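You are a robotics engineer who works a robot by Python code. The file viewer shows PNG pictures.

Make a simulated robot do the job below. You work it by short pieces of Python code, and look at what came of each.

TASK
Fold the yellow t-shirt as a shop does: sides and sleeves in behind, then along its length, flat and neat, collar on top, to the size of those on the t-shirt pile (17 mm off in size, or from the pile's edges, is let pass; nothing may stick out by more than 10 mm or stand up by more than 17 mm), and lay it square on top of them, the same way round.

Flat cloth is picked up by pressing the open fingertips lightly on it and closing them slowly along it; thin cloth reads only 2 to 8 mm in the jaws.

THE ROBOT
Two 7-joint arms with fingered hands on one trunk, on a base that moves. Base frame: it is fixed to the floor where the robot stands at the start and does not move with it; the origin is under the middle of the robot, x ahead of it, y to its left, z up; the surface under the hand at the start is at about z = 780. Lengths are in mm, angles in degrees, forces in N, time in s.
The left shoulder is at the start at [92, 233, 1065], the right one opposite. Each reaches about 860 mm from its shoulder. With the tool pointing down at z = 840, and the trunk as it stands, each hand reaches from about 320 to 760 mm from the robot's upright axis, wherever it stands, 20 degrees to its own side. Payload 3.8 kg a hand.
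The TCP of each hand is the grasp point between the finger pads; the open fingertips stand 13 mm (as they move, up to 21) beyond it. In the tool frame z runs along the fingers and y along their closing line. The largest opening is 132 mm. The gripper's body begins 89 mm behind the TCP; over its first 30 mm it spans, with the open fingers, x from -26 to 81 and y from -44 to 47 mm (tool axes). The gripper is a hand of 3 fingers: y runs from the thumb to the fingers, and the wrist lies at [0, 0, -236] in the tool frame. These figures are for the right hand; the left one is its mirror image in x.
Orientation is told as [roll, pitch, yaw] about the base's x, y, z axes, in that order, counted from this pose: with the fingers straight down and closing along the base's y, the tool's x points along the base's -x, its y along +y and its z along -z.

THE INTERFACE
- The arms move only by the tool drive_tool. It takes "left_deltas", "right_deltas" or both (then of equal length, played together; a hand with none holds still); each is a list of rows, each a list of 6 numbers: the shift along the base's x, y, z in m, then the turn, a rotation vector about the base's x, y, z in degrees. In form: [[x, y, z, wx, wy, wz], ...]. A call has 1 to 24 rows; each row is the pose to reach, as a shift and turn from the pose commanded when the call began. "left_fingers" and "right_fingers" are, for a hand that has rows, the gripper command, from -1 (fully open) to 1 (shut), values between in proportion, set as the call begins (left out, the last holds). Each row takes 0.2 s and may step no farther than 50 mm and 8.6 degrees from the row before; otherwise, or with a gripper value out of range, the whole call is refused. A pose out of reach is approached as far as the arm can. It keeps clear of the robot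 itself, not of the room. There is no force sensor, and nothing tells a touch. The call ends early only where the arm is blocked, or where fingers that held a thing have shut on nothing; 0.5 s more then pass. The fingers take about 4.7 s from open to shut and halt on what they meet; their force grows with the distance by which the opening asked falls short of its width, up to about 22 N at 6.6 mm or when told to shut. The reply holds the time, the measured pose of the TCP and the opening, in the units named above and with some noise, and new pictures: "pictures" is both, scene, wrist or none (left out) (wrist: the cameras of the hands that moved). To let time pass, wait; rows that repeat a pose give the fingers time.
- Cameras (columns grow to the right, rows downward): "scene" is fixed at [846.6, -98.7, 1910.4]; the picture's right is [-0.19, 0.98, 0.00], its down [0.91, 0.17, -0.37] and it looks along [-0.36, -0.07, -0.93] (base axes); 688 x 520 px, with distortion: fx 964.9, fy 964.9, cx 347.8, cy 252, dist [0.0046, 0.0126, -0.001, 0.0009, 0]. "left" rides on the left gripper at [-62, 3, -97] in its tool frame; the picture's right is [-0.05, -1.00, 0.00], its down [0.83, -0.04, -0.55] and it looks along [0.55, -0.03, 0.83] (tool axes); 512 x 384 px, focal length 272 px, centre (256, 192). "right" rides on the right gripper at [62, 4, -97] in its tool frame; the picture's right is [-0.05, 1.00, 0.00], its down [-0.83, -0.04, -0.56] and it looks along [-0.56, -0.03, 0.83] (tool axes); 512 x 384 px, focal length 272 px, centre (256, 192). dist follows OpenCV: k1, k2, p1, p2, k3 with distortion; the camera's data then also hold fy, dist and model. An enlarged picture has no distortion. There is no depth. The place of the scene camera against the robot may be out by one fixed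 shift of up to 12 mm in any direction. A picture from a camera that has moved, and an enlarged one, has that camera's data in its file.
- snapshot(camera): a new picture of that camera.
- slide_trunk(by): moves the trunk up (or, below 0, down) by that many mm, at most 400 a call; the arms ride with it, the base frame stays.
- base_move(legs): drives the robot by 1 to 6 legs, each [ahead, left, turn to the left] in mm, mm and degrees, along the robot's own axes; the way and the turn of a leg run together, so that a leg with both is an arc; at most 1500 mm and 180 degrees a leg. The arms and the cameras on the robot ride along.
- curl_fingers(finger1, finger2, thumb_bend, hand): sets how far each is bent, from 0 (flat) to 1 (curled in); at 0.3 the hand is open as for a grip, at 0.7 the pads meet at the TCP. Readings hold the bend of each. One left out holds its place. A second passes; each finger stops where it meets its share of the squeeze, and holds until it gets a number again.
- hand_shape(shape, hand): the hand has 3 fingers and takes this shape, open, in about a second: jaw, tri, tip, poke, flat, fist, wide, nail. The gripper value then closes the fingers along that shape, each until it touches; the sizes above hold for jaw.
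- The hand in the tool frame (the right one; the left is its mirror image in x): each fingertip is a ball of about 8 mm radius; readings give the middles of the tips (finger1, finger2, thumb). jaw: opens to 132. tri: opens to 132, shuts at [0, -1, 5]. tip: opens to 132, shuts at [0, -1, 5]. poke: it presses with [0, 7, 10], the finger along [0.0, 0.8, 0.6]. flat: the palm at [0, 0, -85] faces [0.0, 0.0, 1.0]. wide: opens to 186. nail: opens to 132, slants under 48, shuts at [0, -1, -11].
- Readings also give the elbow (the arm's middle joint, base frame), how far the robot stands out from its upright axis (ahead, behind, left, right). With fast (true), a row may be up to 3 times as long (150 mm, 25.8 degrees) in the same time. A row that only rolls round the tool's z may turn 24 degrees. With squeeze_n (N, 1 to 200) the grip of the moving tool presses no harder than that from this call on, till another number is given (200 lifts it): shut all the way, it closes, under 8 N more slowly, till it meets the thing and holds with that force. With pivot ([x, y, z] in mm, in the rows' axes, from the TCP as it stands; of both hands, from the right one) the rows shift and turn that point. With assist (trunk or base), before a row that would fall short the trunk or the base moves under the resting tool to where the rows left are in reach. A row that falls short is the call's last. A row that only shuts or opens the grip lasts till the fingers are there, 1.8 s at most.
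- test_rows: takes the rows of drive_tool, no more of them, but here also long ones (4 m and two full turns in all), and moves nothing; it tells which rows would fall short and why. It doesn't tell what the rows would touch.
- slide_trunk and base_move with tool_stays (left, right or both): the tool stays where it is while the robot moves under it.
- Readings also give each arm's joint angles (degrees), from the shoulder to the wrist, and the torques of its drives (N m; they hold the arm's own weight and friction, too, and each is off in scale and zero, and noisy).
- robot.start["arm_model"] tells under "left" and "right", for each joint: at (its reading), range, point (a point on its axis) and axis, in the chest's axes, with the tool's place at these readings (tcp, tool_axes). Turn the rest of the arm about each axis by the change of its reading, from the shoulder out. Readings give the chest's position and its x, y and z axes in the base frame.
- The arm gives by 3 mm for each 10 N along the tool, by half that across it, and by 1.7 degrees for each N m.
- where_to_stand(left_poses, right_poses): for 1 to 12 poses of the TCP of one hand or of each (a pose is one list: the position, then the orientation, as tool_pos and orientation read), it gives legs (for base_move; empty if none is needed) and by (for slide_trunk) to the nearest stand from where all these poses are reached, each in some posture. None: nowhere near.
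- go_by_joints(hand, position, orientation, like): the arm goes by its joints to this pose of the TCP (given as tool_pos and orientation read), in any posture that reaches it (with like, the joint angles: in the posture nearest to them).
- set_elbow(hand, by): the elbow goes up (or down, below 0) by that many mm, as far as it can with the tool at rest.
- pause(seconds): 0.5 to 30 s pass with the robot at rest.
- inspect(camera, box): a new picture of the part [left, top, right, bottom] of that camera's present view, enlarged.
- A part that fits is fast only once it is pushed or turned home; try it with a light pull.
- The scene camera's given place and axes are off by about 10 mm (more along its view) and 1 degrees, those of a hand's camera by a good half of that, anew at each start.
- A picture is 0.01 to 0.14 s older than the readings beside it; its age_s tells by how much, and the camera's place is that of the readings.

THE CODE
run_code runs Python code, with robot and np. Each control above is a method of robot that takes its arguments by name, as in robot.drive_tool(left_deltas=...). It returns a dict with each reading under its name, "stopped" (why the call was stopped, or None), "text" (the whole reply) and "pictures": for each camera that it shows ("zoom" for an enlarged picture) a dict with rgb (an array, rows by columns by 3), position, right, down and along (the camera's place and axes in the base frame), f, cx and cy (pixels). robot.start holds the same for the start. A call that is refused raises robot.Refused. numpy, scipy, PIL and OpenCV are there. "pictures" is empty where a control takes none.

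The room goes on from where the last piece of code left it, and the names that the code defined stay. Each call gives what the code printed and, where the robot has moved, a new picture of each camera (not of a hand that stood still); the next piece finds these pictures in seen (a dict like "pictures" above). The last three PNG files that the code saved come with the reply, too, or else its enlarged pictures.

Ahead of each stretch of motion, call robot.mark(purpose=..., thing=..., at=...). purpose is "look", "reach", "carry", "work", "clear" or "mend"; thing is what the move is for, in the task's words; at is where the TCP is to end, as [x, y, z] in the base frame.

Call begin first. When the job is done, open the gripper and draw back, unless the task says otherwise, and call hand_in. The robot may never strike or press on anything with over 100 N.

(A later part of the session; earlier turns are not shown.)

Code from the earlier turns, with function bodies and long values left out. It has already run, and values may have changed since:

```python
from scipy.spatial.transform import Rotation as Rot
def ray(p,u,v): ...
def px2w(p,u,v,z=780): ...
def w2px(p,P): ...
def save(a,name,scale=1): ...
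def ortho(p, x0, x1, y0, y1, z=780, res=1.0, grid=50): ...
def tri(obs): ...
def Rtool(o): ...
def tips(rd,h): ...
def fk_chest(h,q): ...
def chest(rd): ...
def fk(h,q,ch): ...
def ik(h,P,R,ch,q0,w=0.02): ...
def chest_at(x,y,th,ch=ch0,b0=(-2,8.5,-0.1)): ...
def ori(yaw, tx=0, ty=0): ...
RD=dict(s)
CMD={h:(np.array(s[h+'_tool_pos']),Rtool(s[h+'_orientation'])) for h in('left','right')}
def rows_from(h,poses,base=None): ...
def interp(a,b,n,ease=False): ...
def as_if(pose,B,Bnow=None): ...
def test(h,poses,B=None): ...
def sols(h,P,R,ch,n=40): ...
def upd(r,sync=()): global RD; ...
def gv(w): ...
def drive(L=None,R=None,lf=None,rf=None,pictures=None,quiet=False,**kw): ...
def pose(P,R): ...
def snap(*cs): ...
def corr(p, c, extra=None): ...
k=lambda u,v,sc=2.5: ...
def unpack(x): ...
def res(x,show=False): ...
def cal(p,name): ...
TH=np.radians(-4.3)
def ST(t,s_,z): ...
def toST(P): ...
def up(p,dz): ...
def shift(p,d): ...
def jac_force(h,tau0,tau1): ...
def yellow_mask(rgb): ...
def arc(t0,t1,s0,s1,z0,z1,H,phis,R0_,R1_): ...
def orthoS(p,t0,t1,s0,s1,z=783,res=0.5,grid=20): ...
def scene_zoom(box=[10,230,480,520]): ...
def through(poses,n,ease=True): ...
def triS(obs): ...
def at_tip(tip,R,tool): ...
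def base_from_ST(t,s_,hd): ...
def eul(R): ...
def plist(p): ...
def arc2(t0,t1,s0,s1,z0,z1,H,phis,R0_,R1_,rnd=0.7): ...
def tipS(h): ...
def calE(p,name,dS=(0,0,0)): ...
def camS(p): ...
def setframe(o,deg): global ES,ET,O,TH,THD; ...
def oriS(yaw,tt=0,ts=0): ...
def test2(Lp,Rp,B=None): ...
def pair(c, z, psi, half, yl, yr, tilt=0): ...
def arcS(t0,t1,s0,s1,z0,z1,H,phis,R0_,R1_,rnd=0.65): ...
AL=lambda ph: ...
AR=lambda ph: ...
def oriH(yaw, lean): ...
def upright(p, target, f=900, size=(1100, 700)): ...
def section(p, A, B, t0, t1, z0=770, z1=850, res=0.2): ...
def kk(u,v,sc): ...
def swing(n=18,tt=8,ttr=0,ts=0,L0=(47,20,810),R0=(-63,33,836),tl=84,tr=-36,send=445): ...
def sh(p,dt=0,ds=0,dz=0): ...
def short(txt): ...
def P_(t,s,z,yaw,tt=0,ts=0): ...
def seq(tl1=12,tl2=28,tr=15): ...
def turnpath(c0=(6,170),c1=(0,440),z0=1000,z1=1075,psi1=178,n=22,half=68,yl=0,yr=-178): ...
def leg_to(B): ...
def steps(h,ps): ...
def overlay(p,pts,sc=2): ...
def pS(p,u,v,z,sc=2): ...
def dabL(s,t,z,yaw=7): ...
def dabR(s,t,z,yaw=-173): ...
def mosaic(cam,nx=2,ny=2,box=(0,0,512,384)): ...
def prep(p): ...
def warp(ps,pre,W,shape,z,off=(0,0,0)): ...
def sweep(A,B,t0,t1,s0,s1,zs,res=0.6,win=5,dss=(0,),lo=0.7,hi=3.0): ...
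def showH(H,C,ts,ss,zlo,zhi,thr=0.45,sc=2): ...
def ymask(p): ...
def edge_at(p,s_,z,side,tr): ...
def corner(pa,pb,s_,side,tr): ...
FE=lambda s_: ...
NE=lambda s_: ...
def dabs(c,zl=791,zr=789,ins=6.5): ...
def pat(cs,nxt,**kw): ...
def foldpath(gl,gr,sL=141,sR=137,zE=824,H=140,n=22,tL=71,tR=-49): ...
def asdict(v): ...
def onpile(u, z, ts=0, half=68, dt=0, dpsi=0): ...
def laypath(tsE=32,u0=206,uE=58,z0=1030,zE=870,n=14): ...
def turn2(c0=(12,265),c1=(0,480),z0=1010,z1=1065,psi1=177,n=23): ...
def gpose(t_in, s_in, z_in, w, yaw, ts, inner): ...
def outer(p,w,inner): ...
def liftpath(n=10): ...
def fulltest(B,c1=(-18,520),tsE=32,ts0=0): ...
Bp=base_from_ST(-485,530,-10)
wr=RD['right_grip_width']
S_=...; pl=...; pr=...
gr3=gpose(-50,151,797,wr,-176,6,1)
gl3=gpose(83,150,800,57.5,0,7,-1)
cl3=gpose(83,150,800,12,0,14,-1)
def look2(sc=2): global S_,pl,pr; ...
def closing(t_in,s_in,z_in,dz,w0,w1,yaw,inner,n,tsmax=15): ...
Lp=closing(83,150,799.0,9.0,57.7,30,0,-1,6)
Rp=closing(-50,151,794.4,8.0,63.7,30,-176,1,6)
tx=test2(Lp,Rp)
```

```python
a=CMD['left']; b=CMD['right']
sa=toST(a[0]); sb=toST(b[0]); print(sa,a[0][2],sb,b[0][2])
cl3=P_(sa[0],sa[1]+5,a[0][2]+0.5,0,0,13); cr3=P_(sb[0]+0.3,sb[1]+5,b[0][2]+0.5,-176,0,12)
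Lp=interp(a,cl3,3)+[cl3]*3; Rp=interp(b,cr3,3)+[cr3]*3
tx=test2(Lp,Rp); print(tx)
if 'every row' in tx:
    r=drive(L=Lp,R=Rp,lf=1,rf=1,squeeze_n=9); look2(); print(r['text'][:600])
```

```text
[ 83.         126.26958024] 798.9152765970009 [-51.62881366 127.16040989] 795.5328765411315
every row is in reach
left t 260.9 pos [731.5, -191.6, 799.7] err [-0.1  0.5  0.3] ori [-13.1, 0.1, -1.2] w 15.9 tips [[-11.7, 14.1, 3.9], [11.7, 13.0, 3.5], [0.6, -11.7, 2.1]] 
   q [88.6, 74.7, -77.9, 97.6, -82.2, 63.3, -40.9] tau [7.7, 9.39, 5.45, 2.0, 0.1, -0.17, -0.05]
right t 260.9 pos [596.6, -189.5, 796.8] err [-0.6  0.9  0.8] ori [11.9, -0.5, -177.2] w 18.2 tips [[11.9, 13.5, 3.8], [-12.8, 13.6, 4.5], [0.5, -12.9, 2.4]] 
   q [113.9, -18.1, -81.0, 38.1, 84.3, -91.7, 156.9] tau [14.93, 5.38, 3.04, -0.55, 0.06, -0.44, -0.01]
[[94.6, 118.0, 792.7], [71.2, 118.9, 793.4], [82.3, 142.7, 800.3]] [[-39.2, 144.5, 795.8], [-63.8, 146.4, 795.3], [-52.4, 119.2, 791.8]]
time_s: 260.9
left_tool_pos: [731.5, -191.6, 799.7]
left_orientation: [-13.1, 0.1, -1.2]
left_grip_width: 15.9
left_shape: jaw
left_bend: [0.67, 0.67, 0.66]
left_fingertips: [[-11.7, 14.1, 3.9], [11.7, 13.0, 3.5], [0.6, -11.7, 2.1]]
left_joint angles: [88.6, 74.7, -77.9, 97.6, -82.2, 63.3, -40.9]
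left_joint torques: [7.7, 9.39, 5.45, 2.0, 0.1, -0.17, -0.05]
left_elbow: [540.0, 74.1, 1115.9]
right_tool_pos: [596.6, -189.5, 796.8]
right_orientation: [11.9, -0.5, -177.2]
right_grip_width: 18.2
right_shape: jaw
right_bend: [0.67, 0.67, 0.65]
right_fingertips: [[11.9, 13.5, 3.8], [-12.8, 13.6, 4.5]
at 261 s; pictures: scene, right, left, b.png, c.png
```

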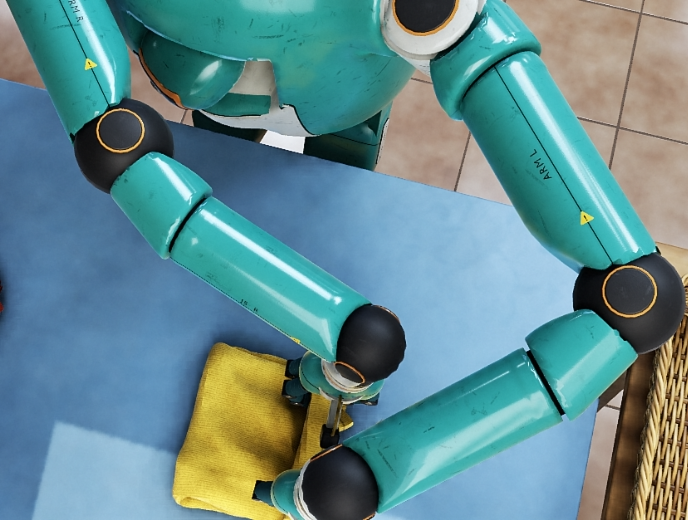

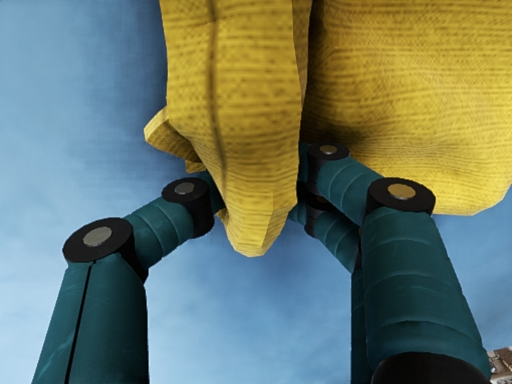

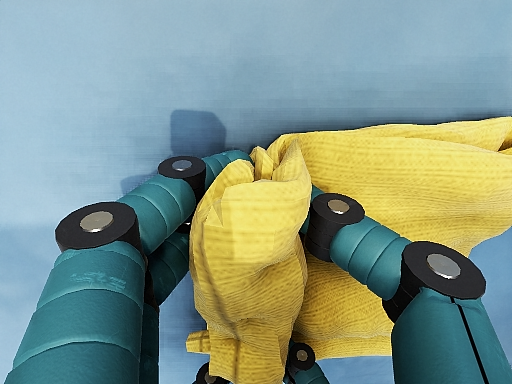

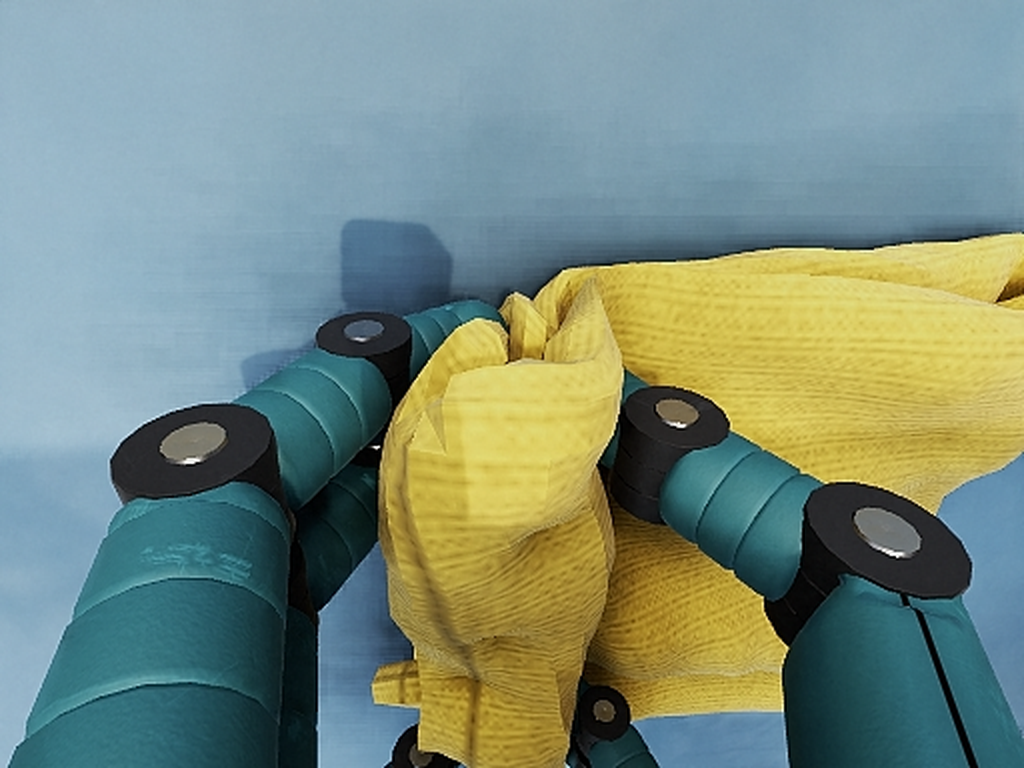

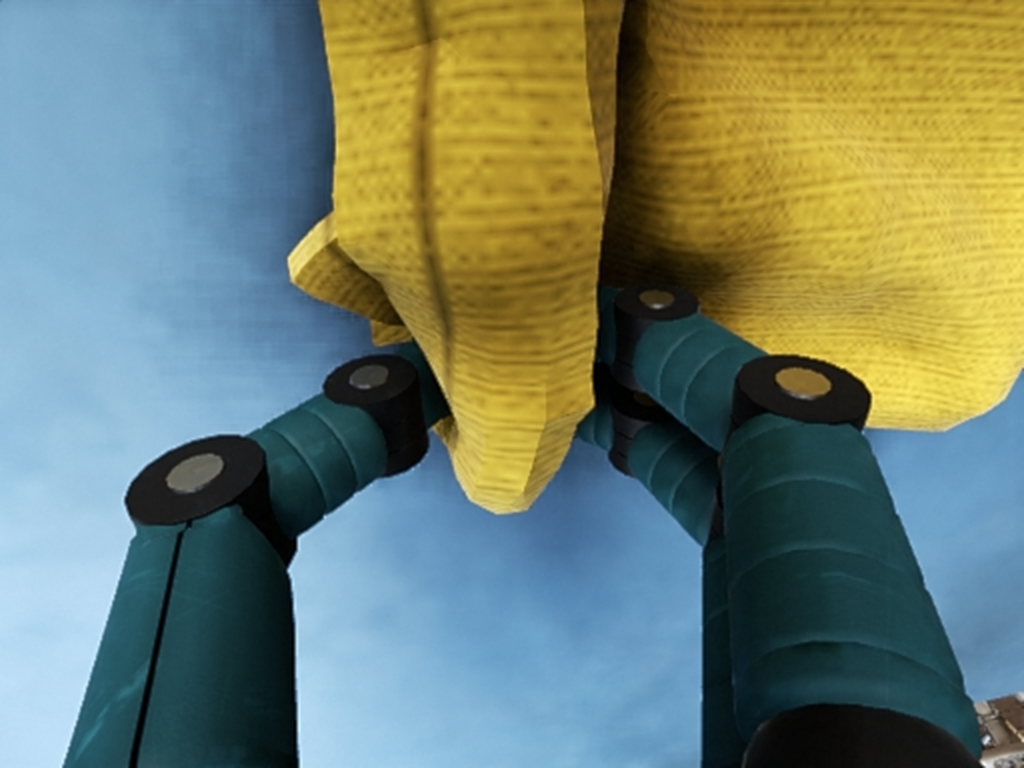

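```python
sa=np.r_[toST(CMD['left'][0]),CMD['left'][0][2]]; sb=np.r_[toST(CMD['right'][0]),CMD['right'][0][2]]; print(sa,sb)
def liftpath(n=12):
    Lp=[];Rp=[]
    for i in range(1,n+1):
        v=i/n; ph=v*np.pi/2
        fs=0.35*v+0.65*(1-np.cos(ph)); fz=0.45*v+0.55*np.sin(ph)
        Lp.append(P_(83,sa[1]+(265-sa[1])*fs,sa[2]+(1010-sa[2])*fz,0,0,13*(1-v))); Rp.append(P_(sb[0]+(-53-sb[0])*v,sb[1]+(265-sb[1])*fs,sb[2]+(1008-sb[2])*fz,-176,0,12*(1-v)))
    return Lp,Rp
LL,RL=liftpath(12)
Lp=interp(CMD['left'],LL[0],2)+LL[1:3]; Rp=interp(CMD['right'],RL[0],2)+RL[1:3]
print(steps('left',Lp)); tx=test2(Lp,Rp); print(tx)
if 'every row' in tx:
    robot.mark(purpose='carry',thing='folded yellow t-shirt',at=LL[-1][0].round().tolist())
    r=drive(L=Lp,R=Rp); look2(); save(scene_zoom()['rgb'],'a.png')
```

```text
[ 83.         131.26958024 799.4152766 ] [-51.32881366 132.16040989 796.03287654]
(np.float64(23.56426491437613), np.float64(1.0833333333333364))
every row is in reach
left t 262.2 pos [730.9, -210.3, 867.7] err [-0.3  0.1  0.3] ori [-9.6, 0.0, -1.2] w 14.3 tips [[-11.4, 12.5, 4.2], [11.8, 11.6, 3.7], [0.6, -11.7, 2.1]] 
   q [96.3, 74.2, -75.7, 99.8, -81.1, 73.4, -34.9] tau [8.56, 7.78, 5.65, 0.84, 0.08, 0.02, -0.04]
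right t 262.2 pos [595.7, -209.1, 864.3] err [-0.8 -0.6 -0.2] ori [9.1, -0.6, -177.2] w 14.0 tips [[12.1, 13.3, 4.2], [-11.7, 14.2, 3.8], [0.2, -12.1, 3.3]] 
   q [117.8, -6.3, -76.7, 56.1, 88.4, -95.1, 163.7] tau [18.4, 5.93, 5.19, -0.95, 0.13, -0.42, -0.04]
[[94.1, 137.9, 861.5], [70.9, 138.7, 862.1], [82.1, 161.4, 867.6]] [[-39.5, 163.9, 862.1], [-63.2, 166.3, 862.9], [-53.1, 139.5, 859.1]]
at 263 s; pictures: scene, right, left, b.png, c.png, a.png
```

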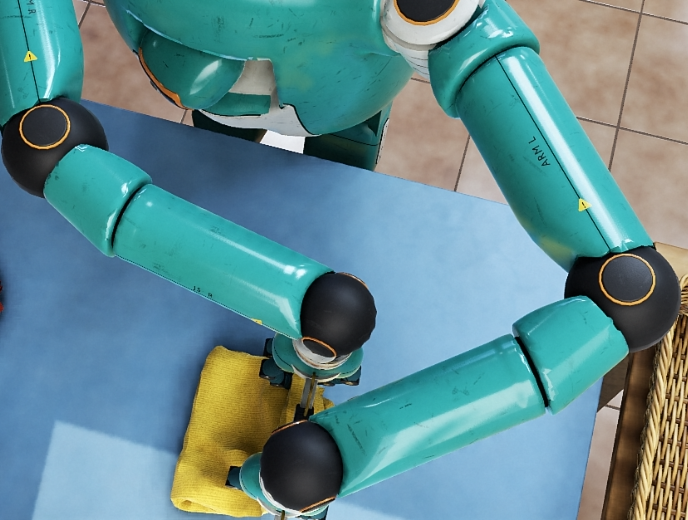

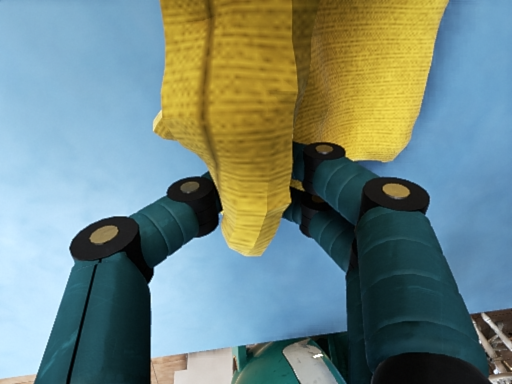

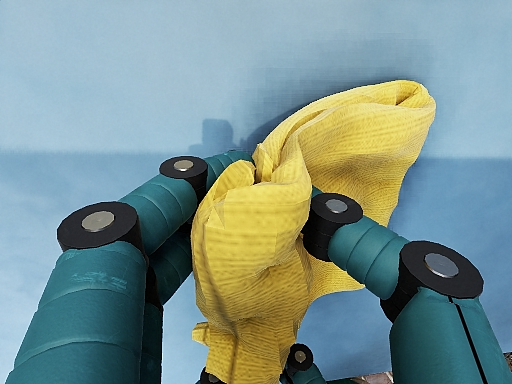

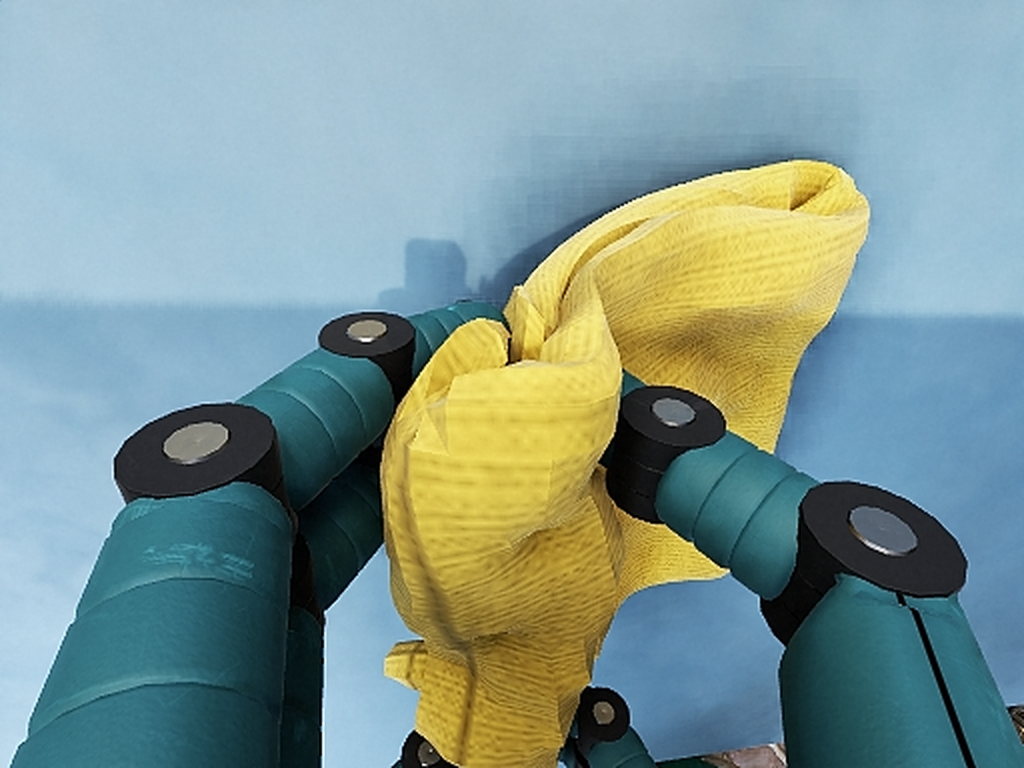

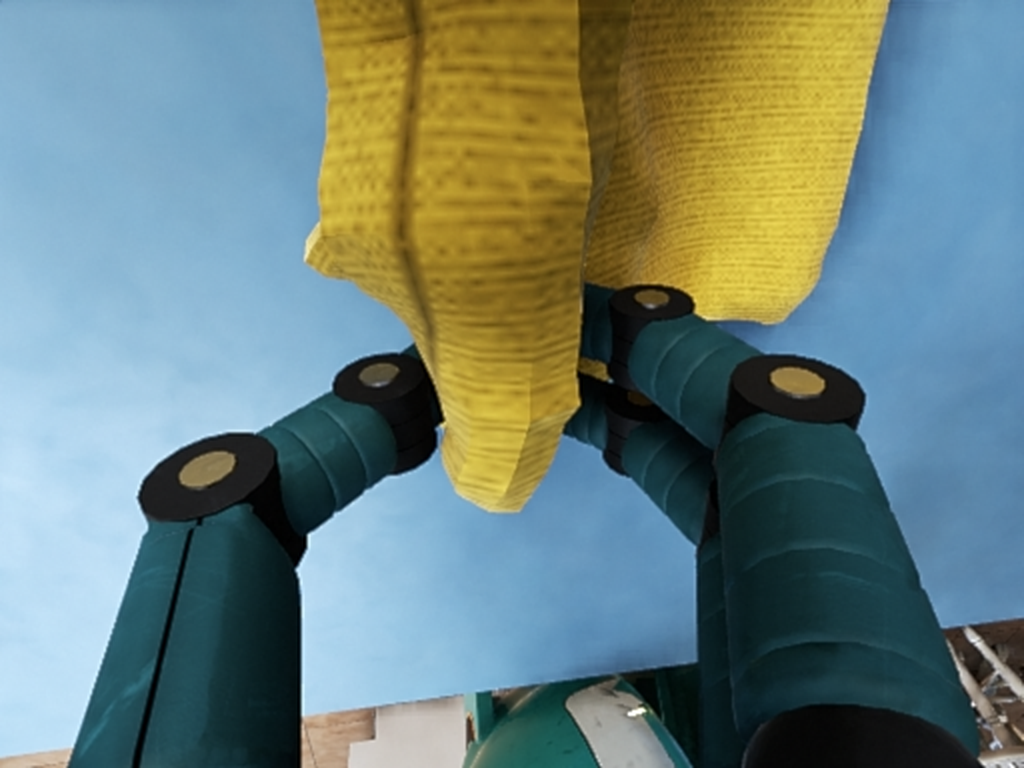

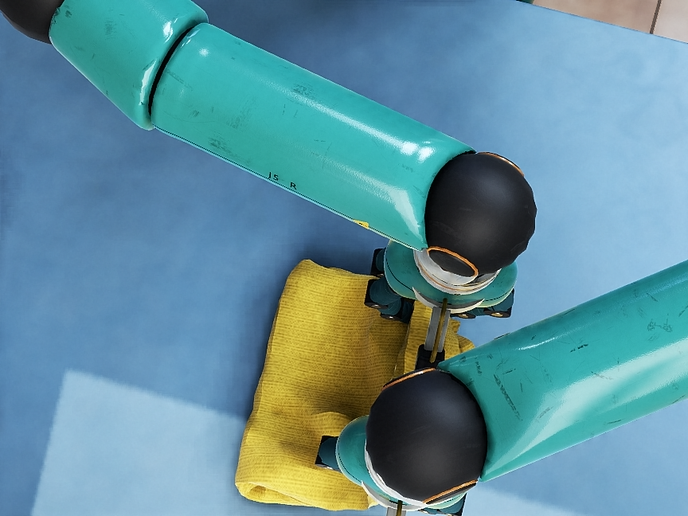

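```python
Lp=LL[3:]; Rp=RL[3:]
tx=test2(Lp,Rp); print(tx)
if 'every row' in tx:
    r=drive(L=Lp,R=Rp); look2(); save(scene_zoom([0,200,400,502])['rgb'],'a.png')
```

```text
every row is in reach
left t 265.9 pos [728.6, -325.3, 1010.5] err [-0.4  0.5  0.5] ori [0.0, -0.1, -1.2] w 13.3 tips [[-11.4, 12.5, 4.2], [11.8, 11.6, 3.7], [-0.5, -11.1, 1.8]] 
   q [118.4, 54.4, -75.4, 86.0, -76.5, 95.8, -22.4] tau [10.09, 6.21, 5.82, 0.78, -0.14, -0.1, -0.03]
right t 265.9 pos [592.1, -322.7, 1007.6] err [-0.9  0.4 -0.4] ori [0.4, -0.2, -177.1] w 12.5 tips [[12.1, 13.3, 4.2], [-12.0, 11.7, 3.8], [0.2, -12.1, 3.3]] 
   q [122.7, 24.7, -67.7, 88.5, 101.6, -98.0, 169.0] tau [19.56, 6.71, 6.28, -1.98, 0.05, -0.08, -0.01]
[[94.0, 252.1, 1006.3], [70.8, 252.9, 1006.8], [83.1, 275.7, 1008.7]] [[-40.9, 277.0, 1003.5], [-65.1, 277.1, 1003.9], [-54.6, 252.5, 1004.2]]
at 267 s; pictures: scene, right, left, b.png, c.png, a.png
```

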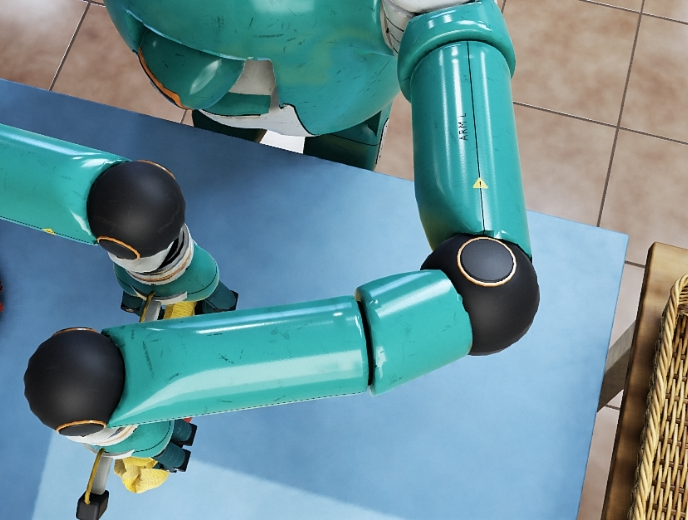

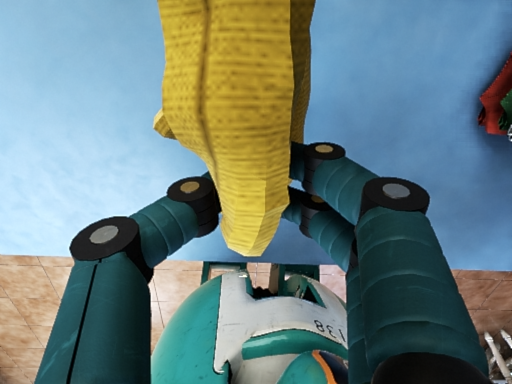

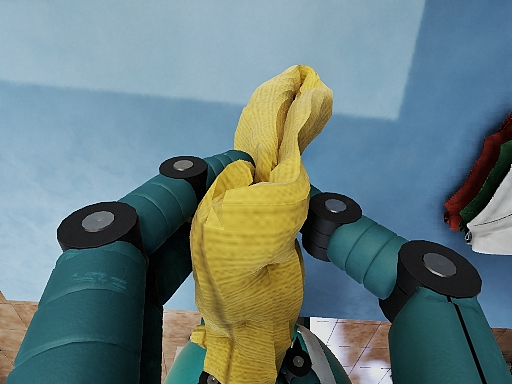

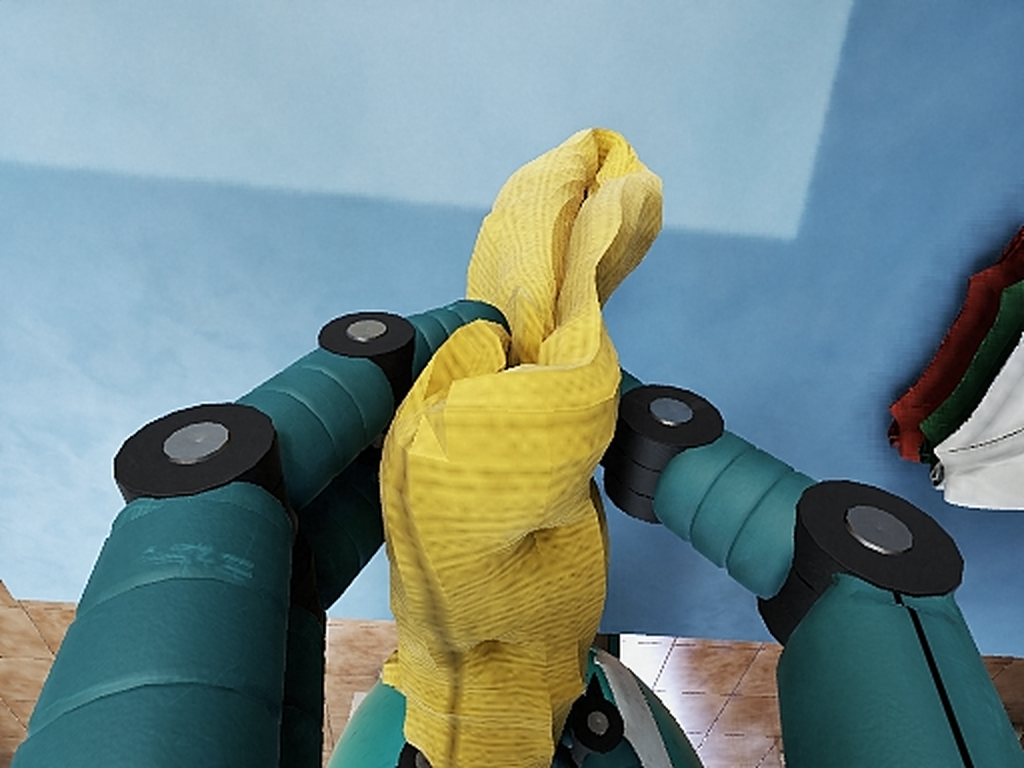

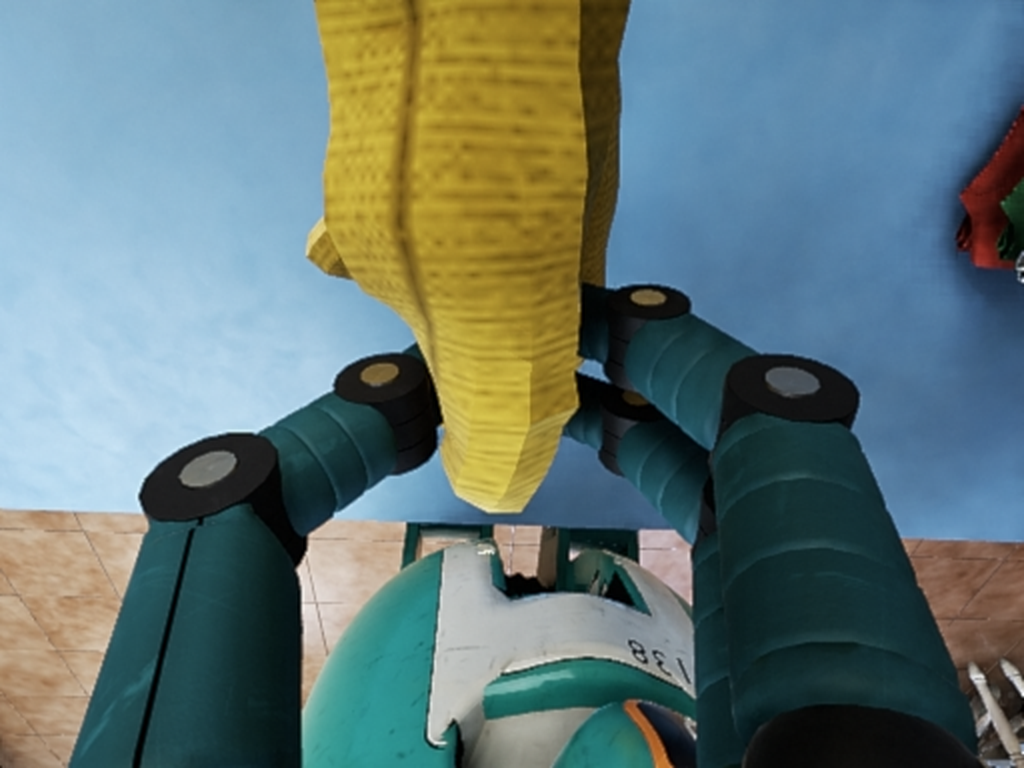

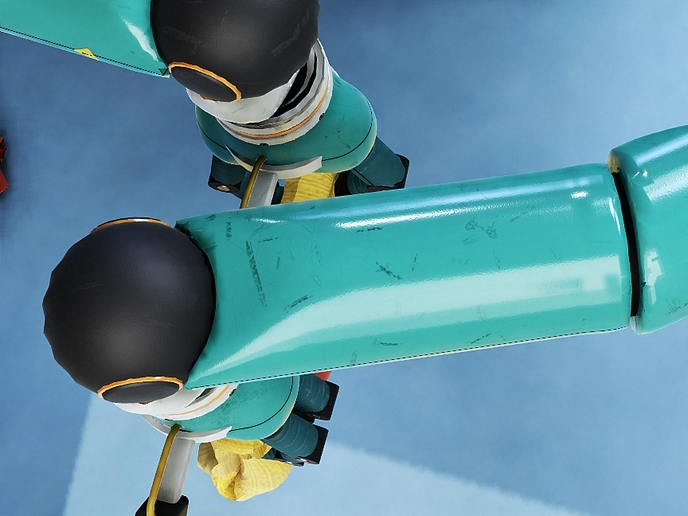

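```python
def pair(c,z,psi,half,yl,yr,tilt=0,dzr=-2):
    e=np.array([np.cos(TH+np.radians(psi)),np.sin(TH+np.radians(psi)),0]); C_=ST(c[0],c[1],z)
    Rt=Rot.from_rotvec(e*np.radians(tilt)).as_matrix()
    return pose(C_+half*e,Rt@oriS(yl+psi)),pose(C_-half*e+[0,0,dzr],Rt@oriS(yr+psi))
def turn3(c0=(15,265),c1=(-18,520),z0=1010,z1=1055,psi1=177,n=24):
    w=np.minimum(1,np.minimum(np.arange(1,n+1),np.arange(n,0,-1))/3+0.1); u_=np.cumsum(w)/w.sum()
    Lp=[];Rp=[]
    for u in u_:
        a,b=pair((c0[0]+(c1[0]-c0[0])*u,c0[1]+(c1[1]-c0[1])*u),z0+(z1-z0)*min(1,2*u),psi1*u,68,0,-176); Lp.append(a);Rp.append(b)
    return Lp,Rp
for z1 in (1045,1055,1065):
    Lt,Rt_=turn3(z1=z1); print(z1,steps('left',Lt),steps('right',Rt_),short(test2(Lt,Rt_)))
    a,b=onpile(206,z1); La,Ra=laypath(tsE=45,n=5); La=[a]+La; Ra=[b]+Ra
    print(short(test2(Lt[1::2]+[as_if(p,Bp) for p in La],Rt_[1::2]+[as_if(p,Bp) for p in Ra])))
```

```text
1045 (np.float64(20.785002337160183), np.float64(7.901785714285776)) (np.float64(20.746941659524495), np.float64(7.901785714285757)) every row is in reach
every row is in reach
1055 (np.float64(20.785002337160183), np.float64(7.901785714285776)) (np.float64(20.900075101399057), np.float64(7.901785714285757)) every row is in reach
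every row is in reach
1065 (np.float64(20.785002337160183), np.float64(7.901785714285776)) (np.float64(21.089928355014194), np.float64(7.901785714285757)) every row is in reach
every row is in reach
at 268 s; pictures: scene
```

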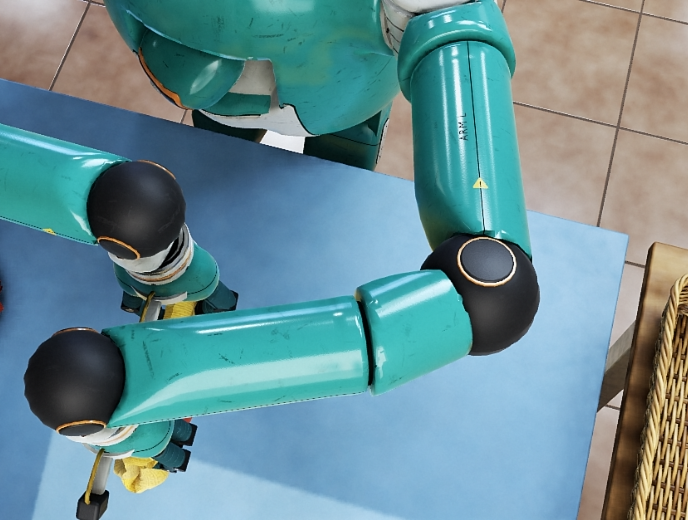

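```python
Lt,Rt_=turn3(z1=1055)
tx=test2(Lt,Rt_)
if 'every row' in tx:
    robot.mark(purpose='carry',thing='folded yellow t-shirt',at=Lt[-1][0].round().tolist())
    r=drive(L=Lt,R=Rt_); look2()
```

```text
left t 272.9 pos [554.6, -574.4, 1055.5] err [-0.7 -0.5  0.5] ori [0.1, 0.0, 175.8] w 10.4 tips [[-12.0, 10.2, 5.3], [11.5, 11.2, 4.0], [-0.3, -11.5, 2.7]] 
   q [149.2, 18.7, -96.5, 71.4, -48.3, 81.7, 172.4] tau [8.57, 10.75, 3.44, -1.27, 0.22, 0.03, 0.0]
right t 272.9 pos [689.9, -583.4, 1052.7] err [-1.   0.2 -0.3] ori [0.3, 0.0, 0.0] w 10.4 tips [[11.7, 12.5, 5.3], [-12.0, 11.7, 3.8], [0.5, -11.2, 3.2]] 
   q [116.6, 54.1, -65.5, 81.3, 100.9, -105.1, -44.5] tau [19.51, 5.36, 5.37, -2.0, -0.16, 0.09, -0.04]
[[-99.1, 526.5, 1050.2], [-75.7, 528.8, 1051.5], [-86.3, 505.4, 1052.8]] [[36.9, 511.0, 1047.5], [60.6, 511.4, 1049.0], [48.6, 534.5, 1049.4]]
at 273 s; pictures: scene, right, left, b.png, c.png
```

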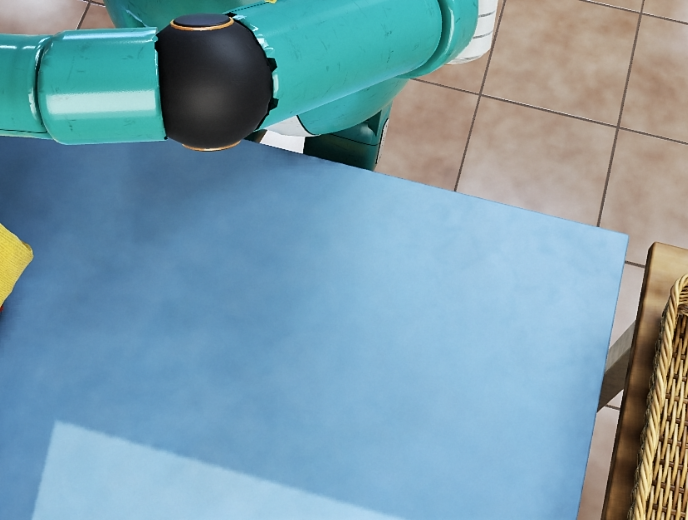

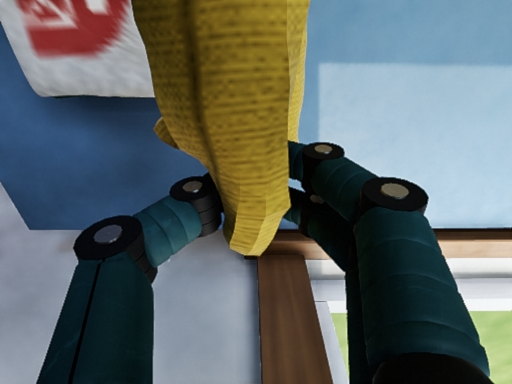

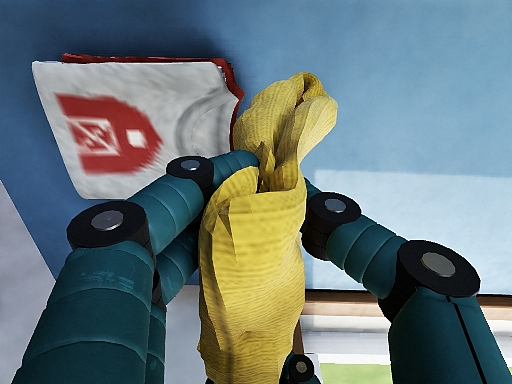

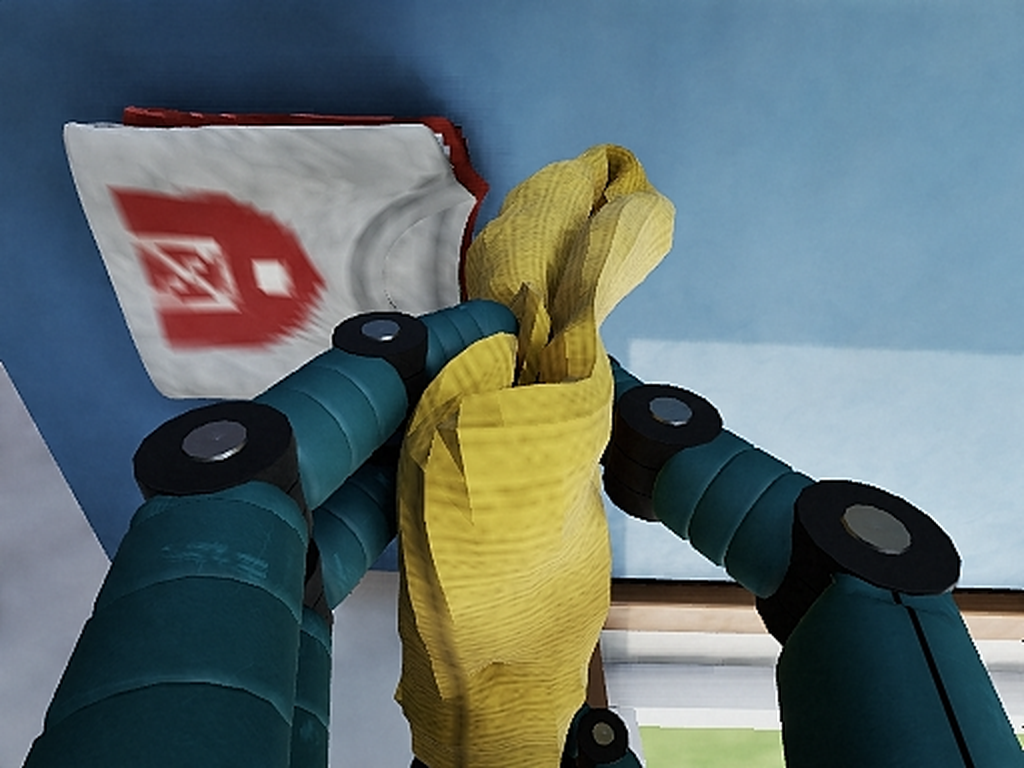

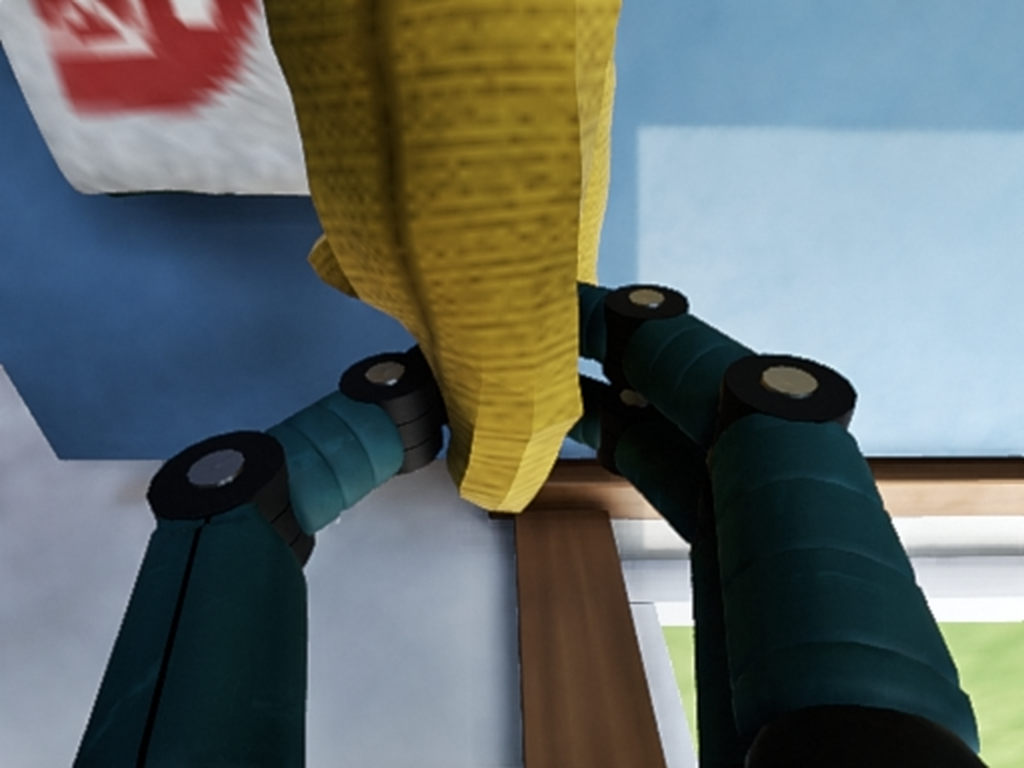

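```python
PA1=cal(robot.inspect(camera='left',box=[10,30,270,225])['pictures']['zoom'],'left'); PB1=cal(robot.inspect(camera='right',box=[0,0,180,135])['pictures']['zoom'],'right')
PL1,PR1=pl,pr
print({k:v for k,v in RD.items() if 'elbow' in k or 'stand' in k or 'out' in k})
a=orthoS(PA1,-150,110,500,810,z=837,res=0.4); b=orthoS(PB1,-150,110,500,810,z=837,res=0.4)
save(np.hstack([a,b]),'a.png'); save(PA1['rgb'],'b.png',2)
print(leg_to(Bp))
```

```text
{'left_elbow': [514.0, -278.1, 1314.9], 'right_elbow': [469.2, -767.9, 1205.1], 'stands out': [600.0, 280.0, 300.0, 430.0], "left joints allow a turn about the tool's z of": [350.0, -20.0], "right joints allow a turn about the tool's z of": [220.0, -120.0], 'right hand out of reach, approached as far as the arm can': 'row 15 (row 15: the arm would meet the other arm; short by 15.0 mm and 0.0 degrees)'}
[23.554707966850877, -229.1244776763667, 0.09999999999999964]
at 273 s; pictures: a.png, b.png
```

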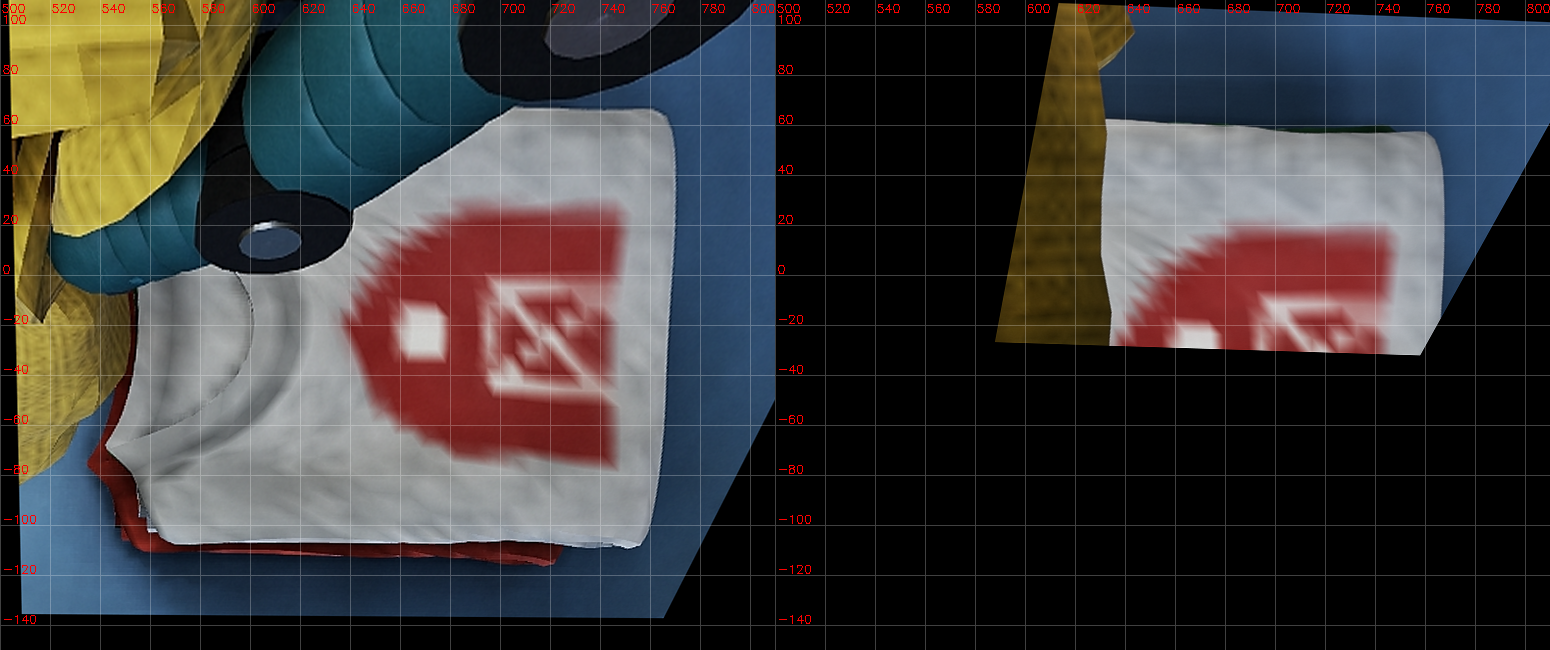

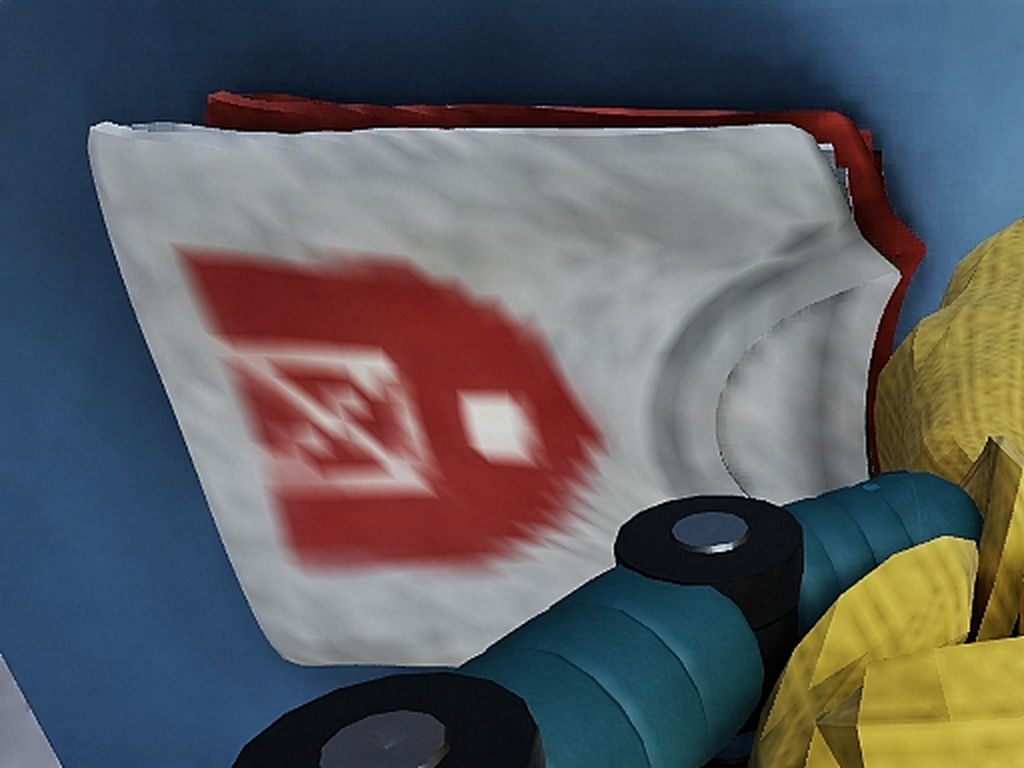

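```python
a,b=onpile(206,1055)
robot.mark(purpose='carry',thing='folded yellow t-shirt',at=a[0].round().tolist())
r=robot.base_move(legs=[leg_to(Bp)]); upd(r,('left','right')); print(r['stopped'],RD['robot x, y, heading'],RD['time_s'])
for h in('left','right'): print(h,RD[h+'_tool_pos'],toST(np.array(RD[h+'_tool_pos'])),RD[h+'_orientation'],RD[h+'_grip_width'],RD[h+'_joint angles'])
look2()
PA2=cal(robot.inspect(camera='left',box=[100,0,512,309])['pictures']['zoom'],'left'); PB2=cal(robot.inspect(camera='right',box=[100,0,512,309])['pictures']['zoom'],'right'); PL2,PR2=pl,pr
```

```text
None [158.7, -577.3, -9.7] 276.1
left [540.6, -801.5, 1055.2] [-96.22376406 744.27148934] [0.2, 0.0, 176.2] 10.4 [149.1, 18.9, -96.5, 71.6, -48.4, 81.5, 172.3]
right [675.9, -809.9, 1052.5] [ 39.21256031 750.07252736] [0.2, 0.0, 0.4] 10.4 [116.6, 54.1, -65.5, 81.2, 100.9, -105.1, -44.4]
[[-108.7, 753.9, 1049.9], [-85.3, 756.0, 1051.2], [-96.0, 732.8, 1052.5]] [[27.2, 737.9, 1047.2], [50.9, 738.0, 1048.7], [39.0, 761.3, 1049.3]]
at 277 s; pictures: scene, right, left, b.png, c.png
```

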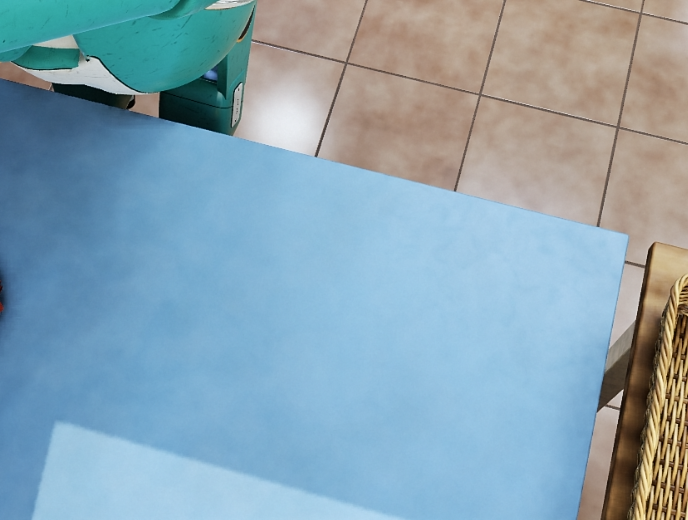

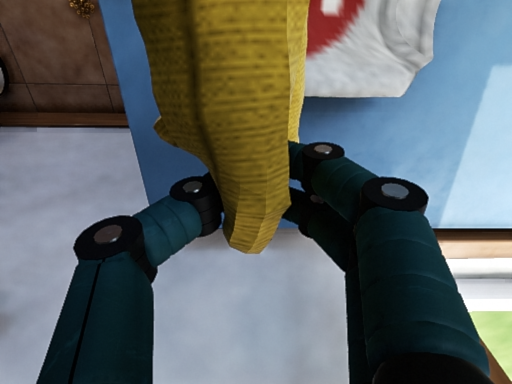

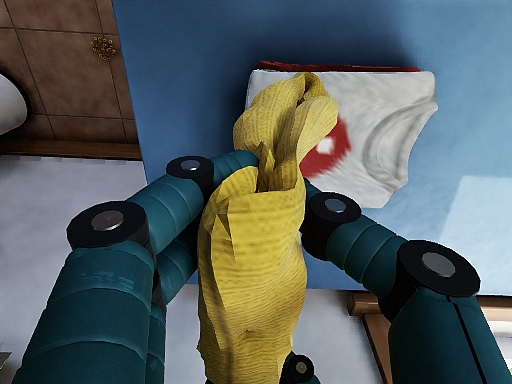

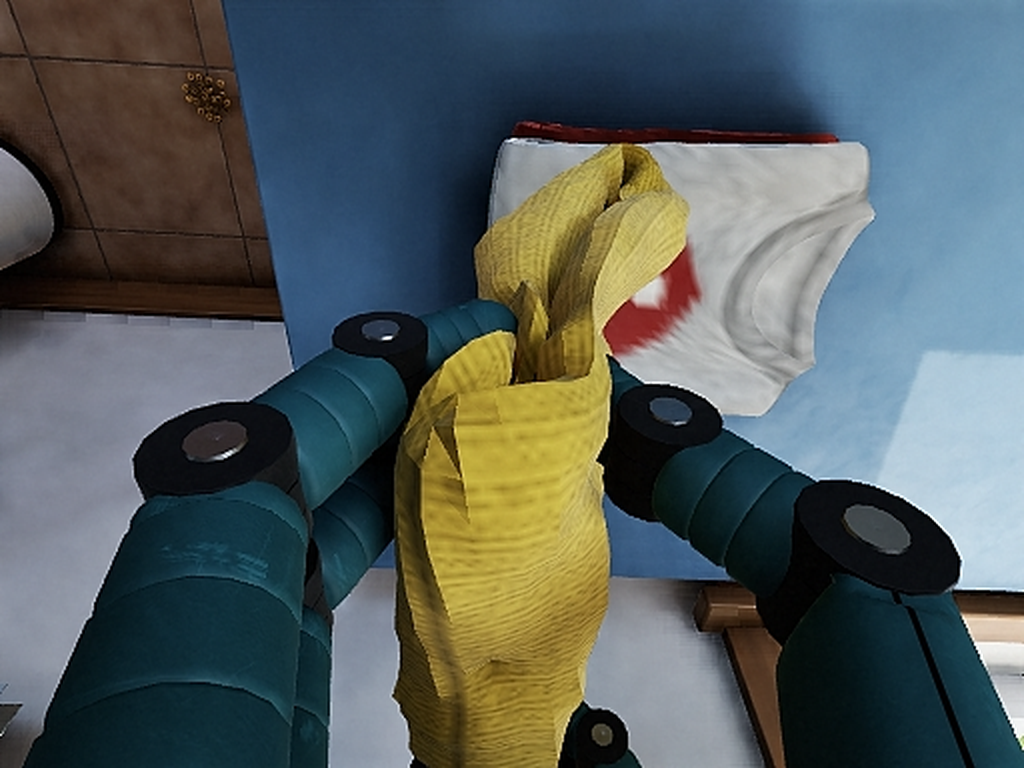

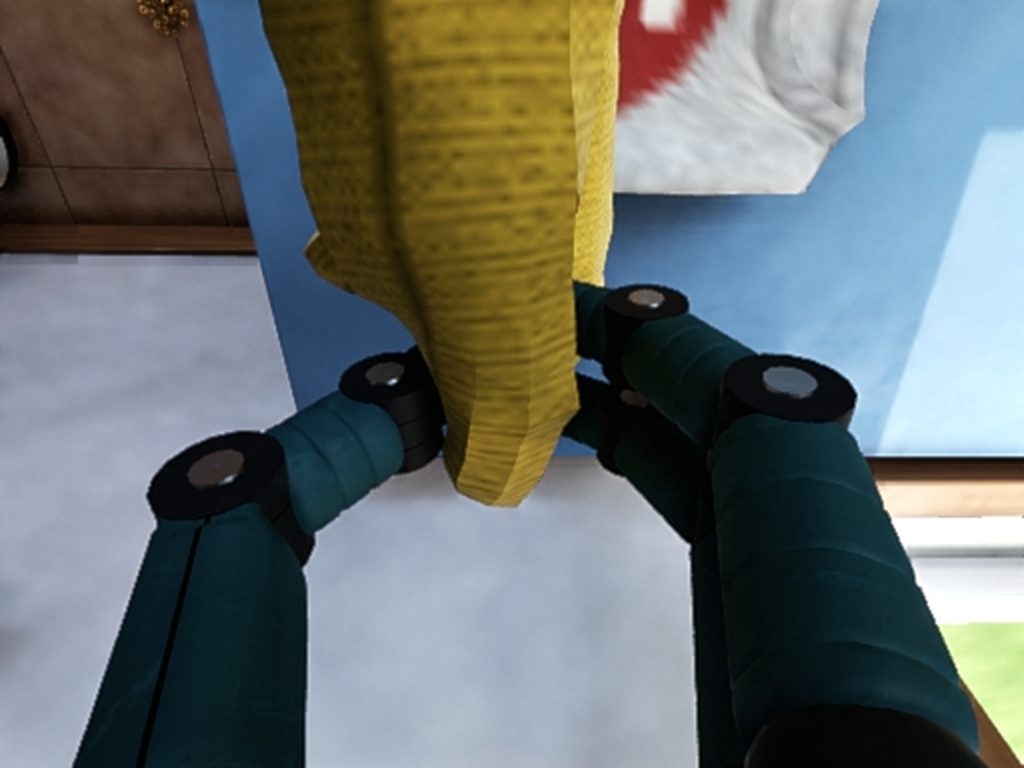

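```python
print(triS([(PL1,*kk(477,198,2)),(PL2,*kk(874,213,2))]))
print(triS([(PL1,*kk(327,288,2)),(PL2,*kk(703,303,2))]))
print(triS([(PL1,*kk(68,124,2)),(PL2,*kk(505,140,2))]))
a=orthoS(PA2,-150,110,500,810,z=837,res=0.4); b=orthoS(PB2,-150,110,500,810,z=837,res=0.4)
save(np.hstack([a,b]),'a.png'); save(PA2['rgb'],'b.png',2)
print(np.r_[toST(PL2['position']),PL2['position'][2]],np.r_[toST(PR2['position']),PR2['position'][2]])
```

```text
(array([-69. , 542.4, 832.3]), [[0.0, -0.9], [-0.2, 0.9]])
(array([-18.6, 634.1, 844.1]), [[-0.0, -0.0], [-0.0, 0.0]])
(array([-108.6,  754.3,  837.2]), [[-0.1, -0.5], [-0.0, 0.5]])
[-160.5088006   748.71258731 1148.62678959] [ -27.24015981  748.06383905 1157.48419021]
at 277 s; pictures: a.png, b.png
```

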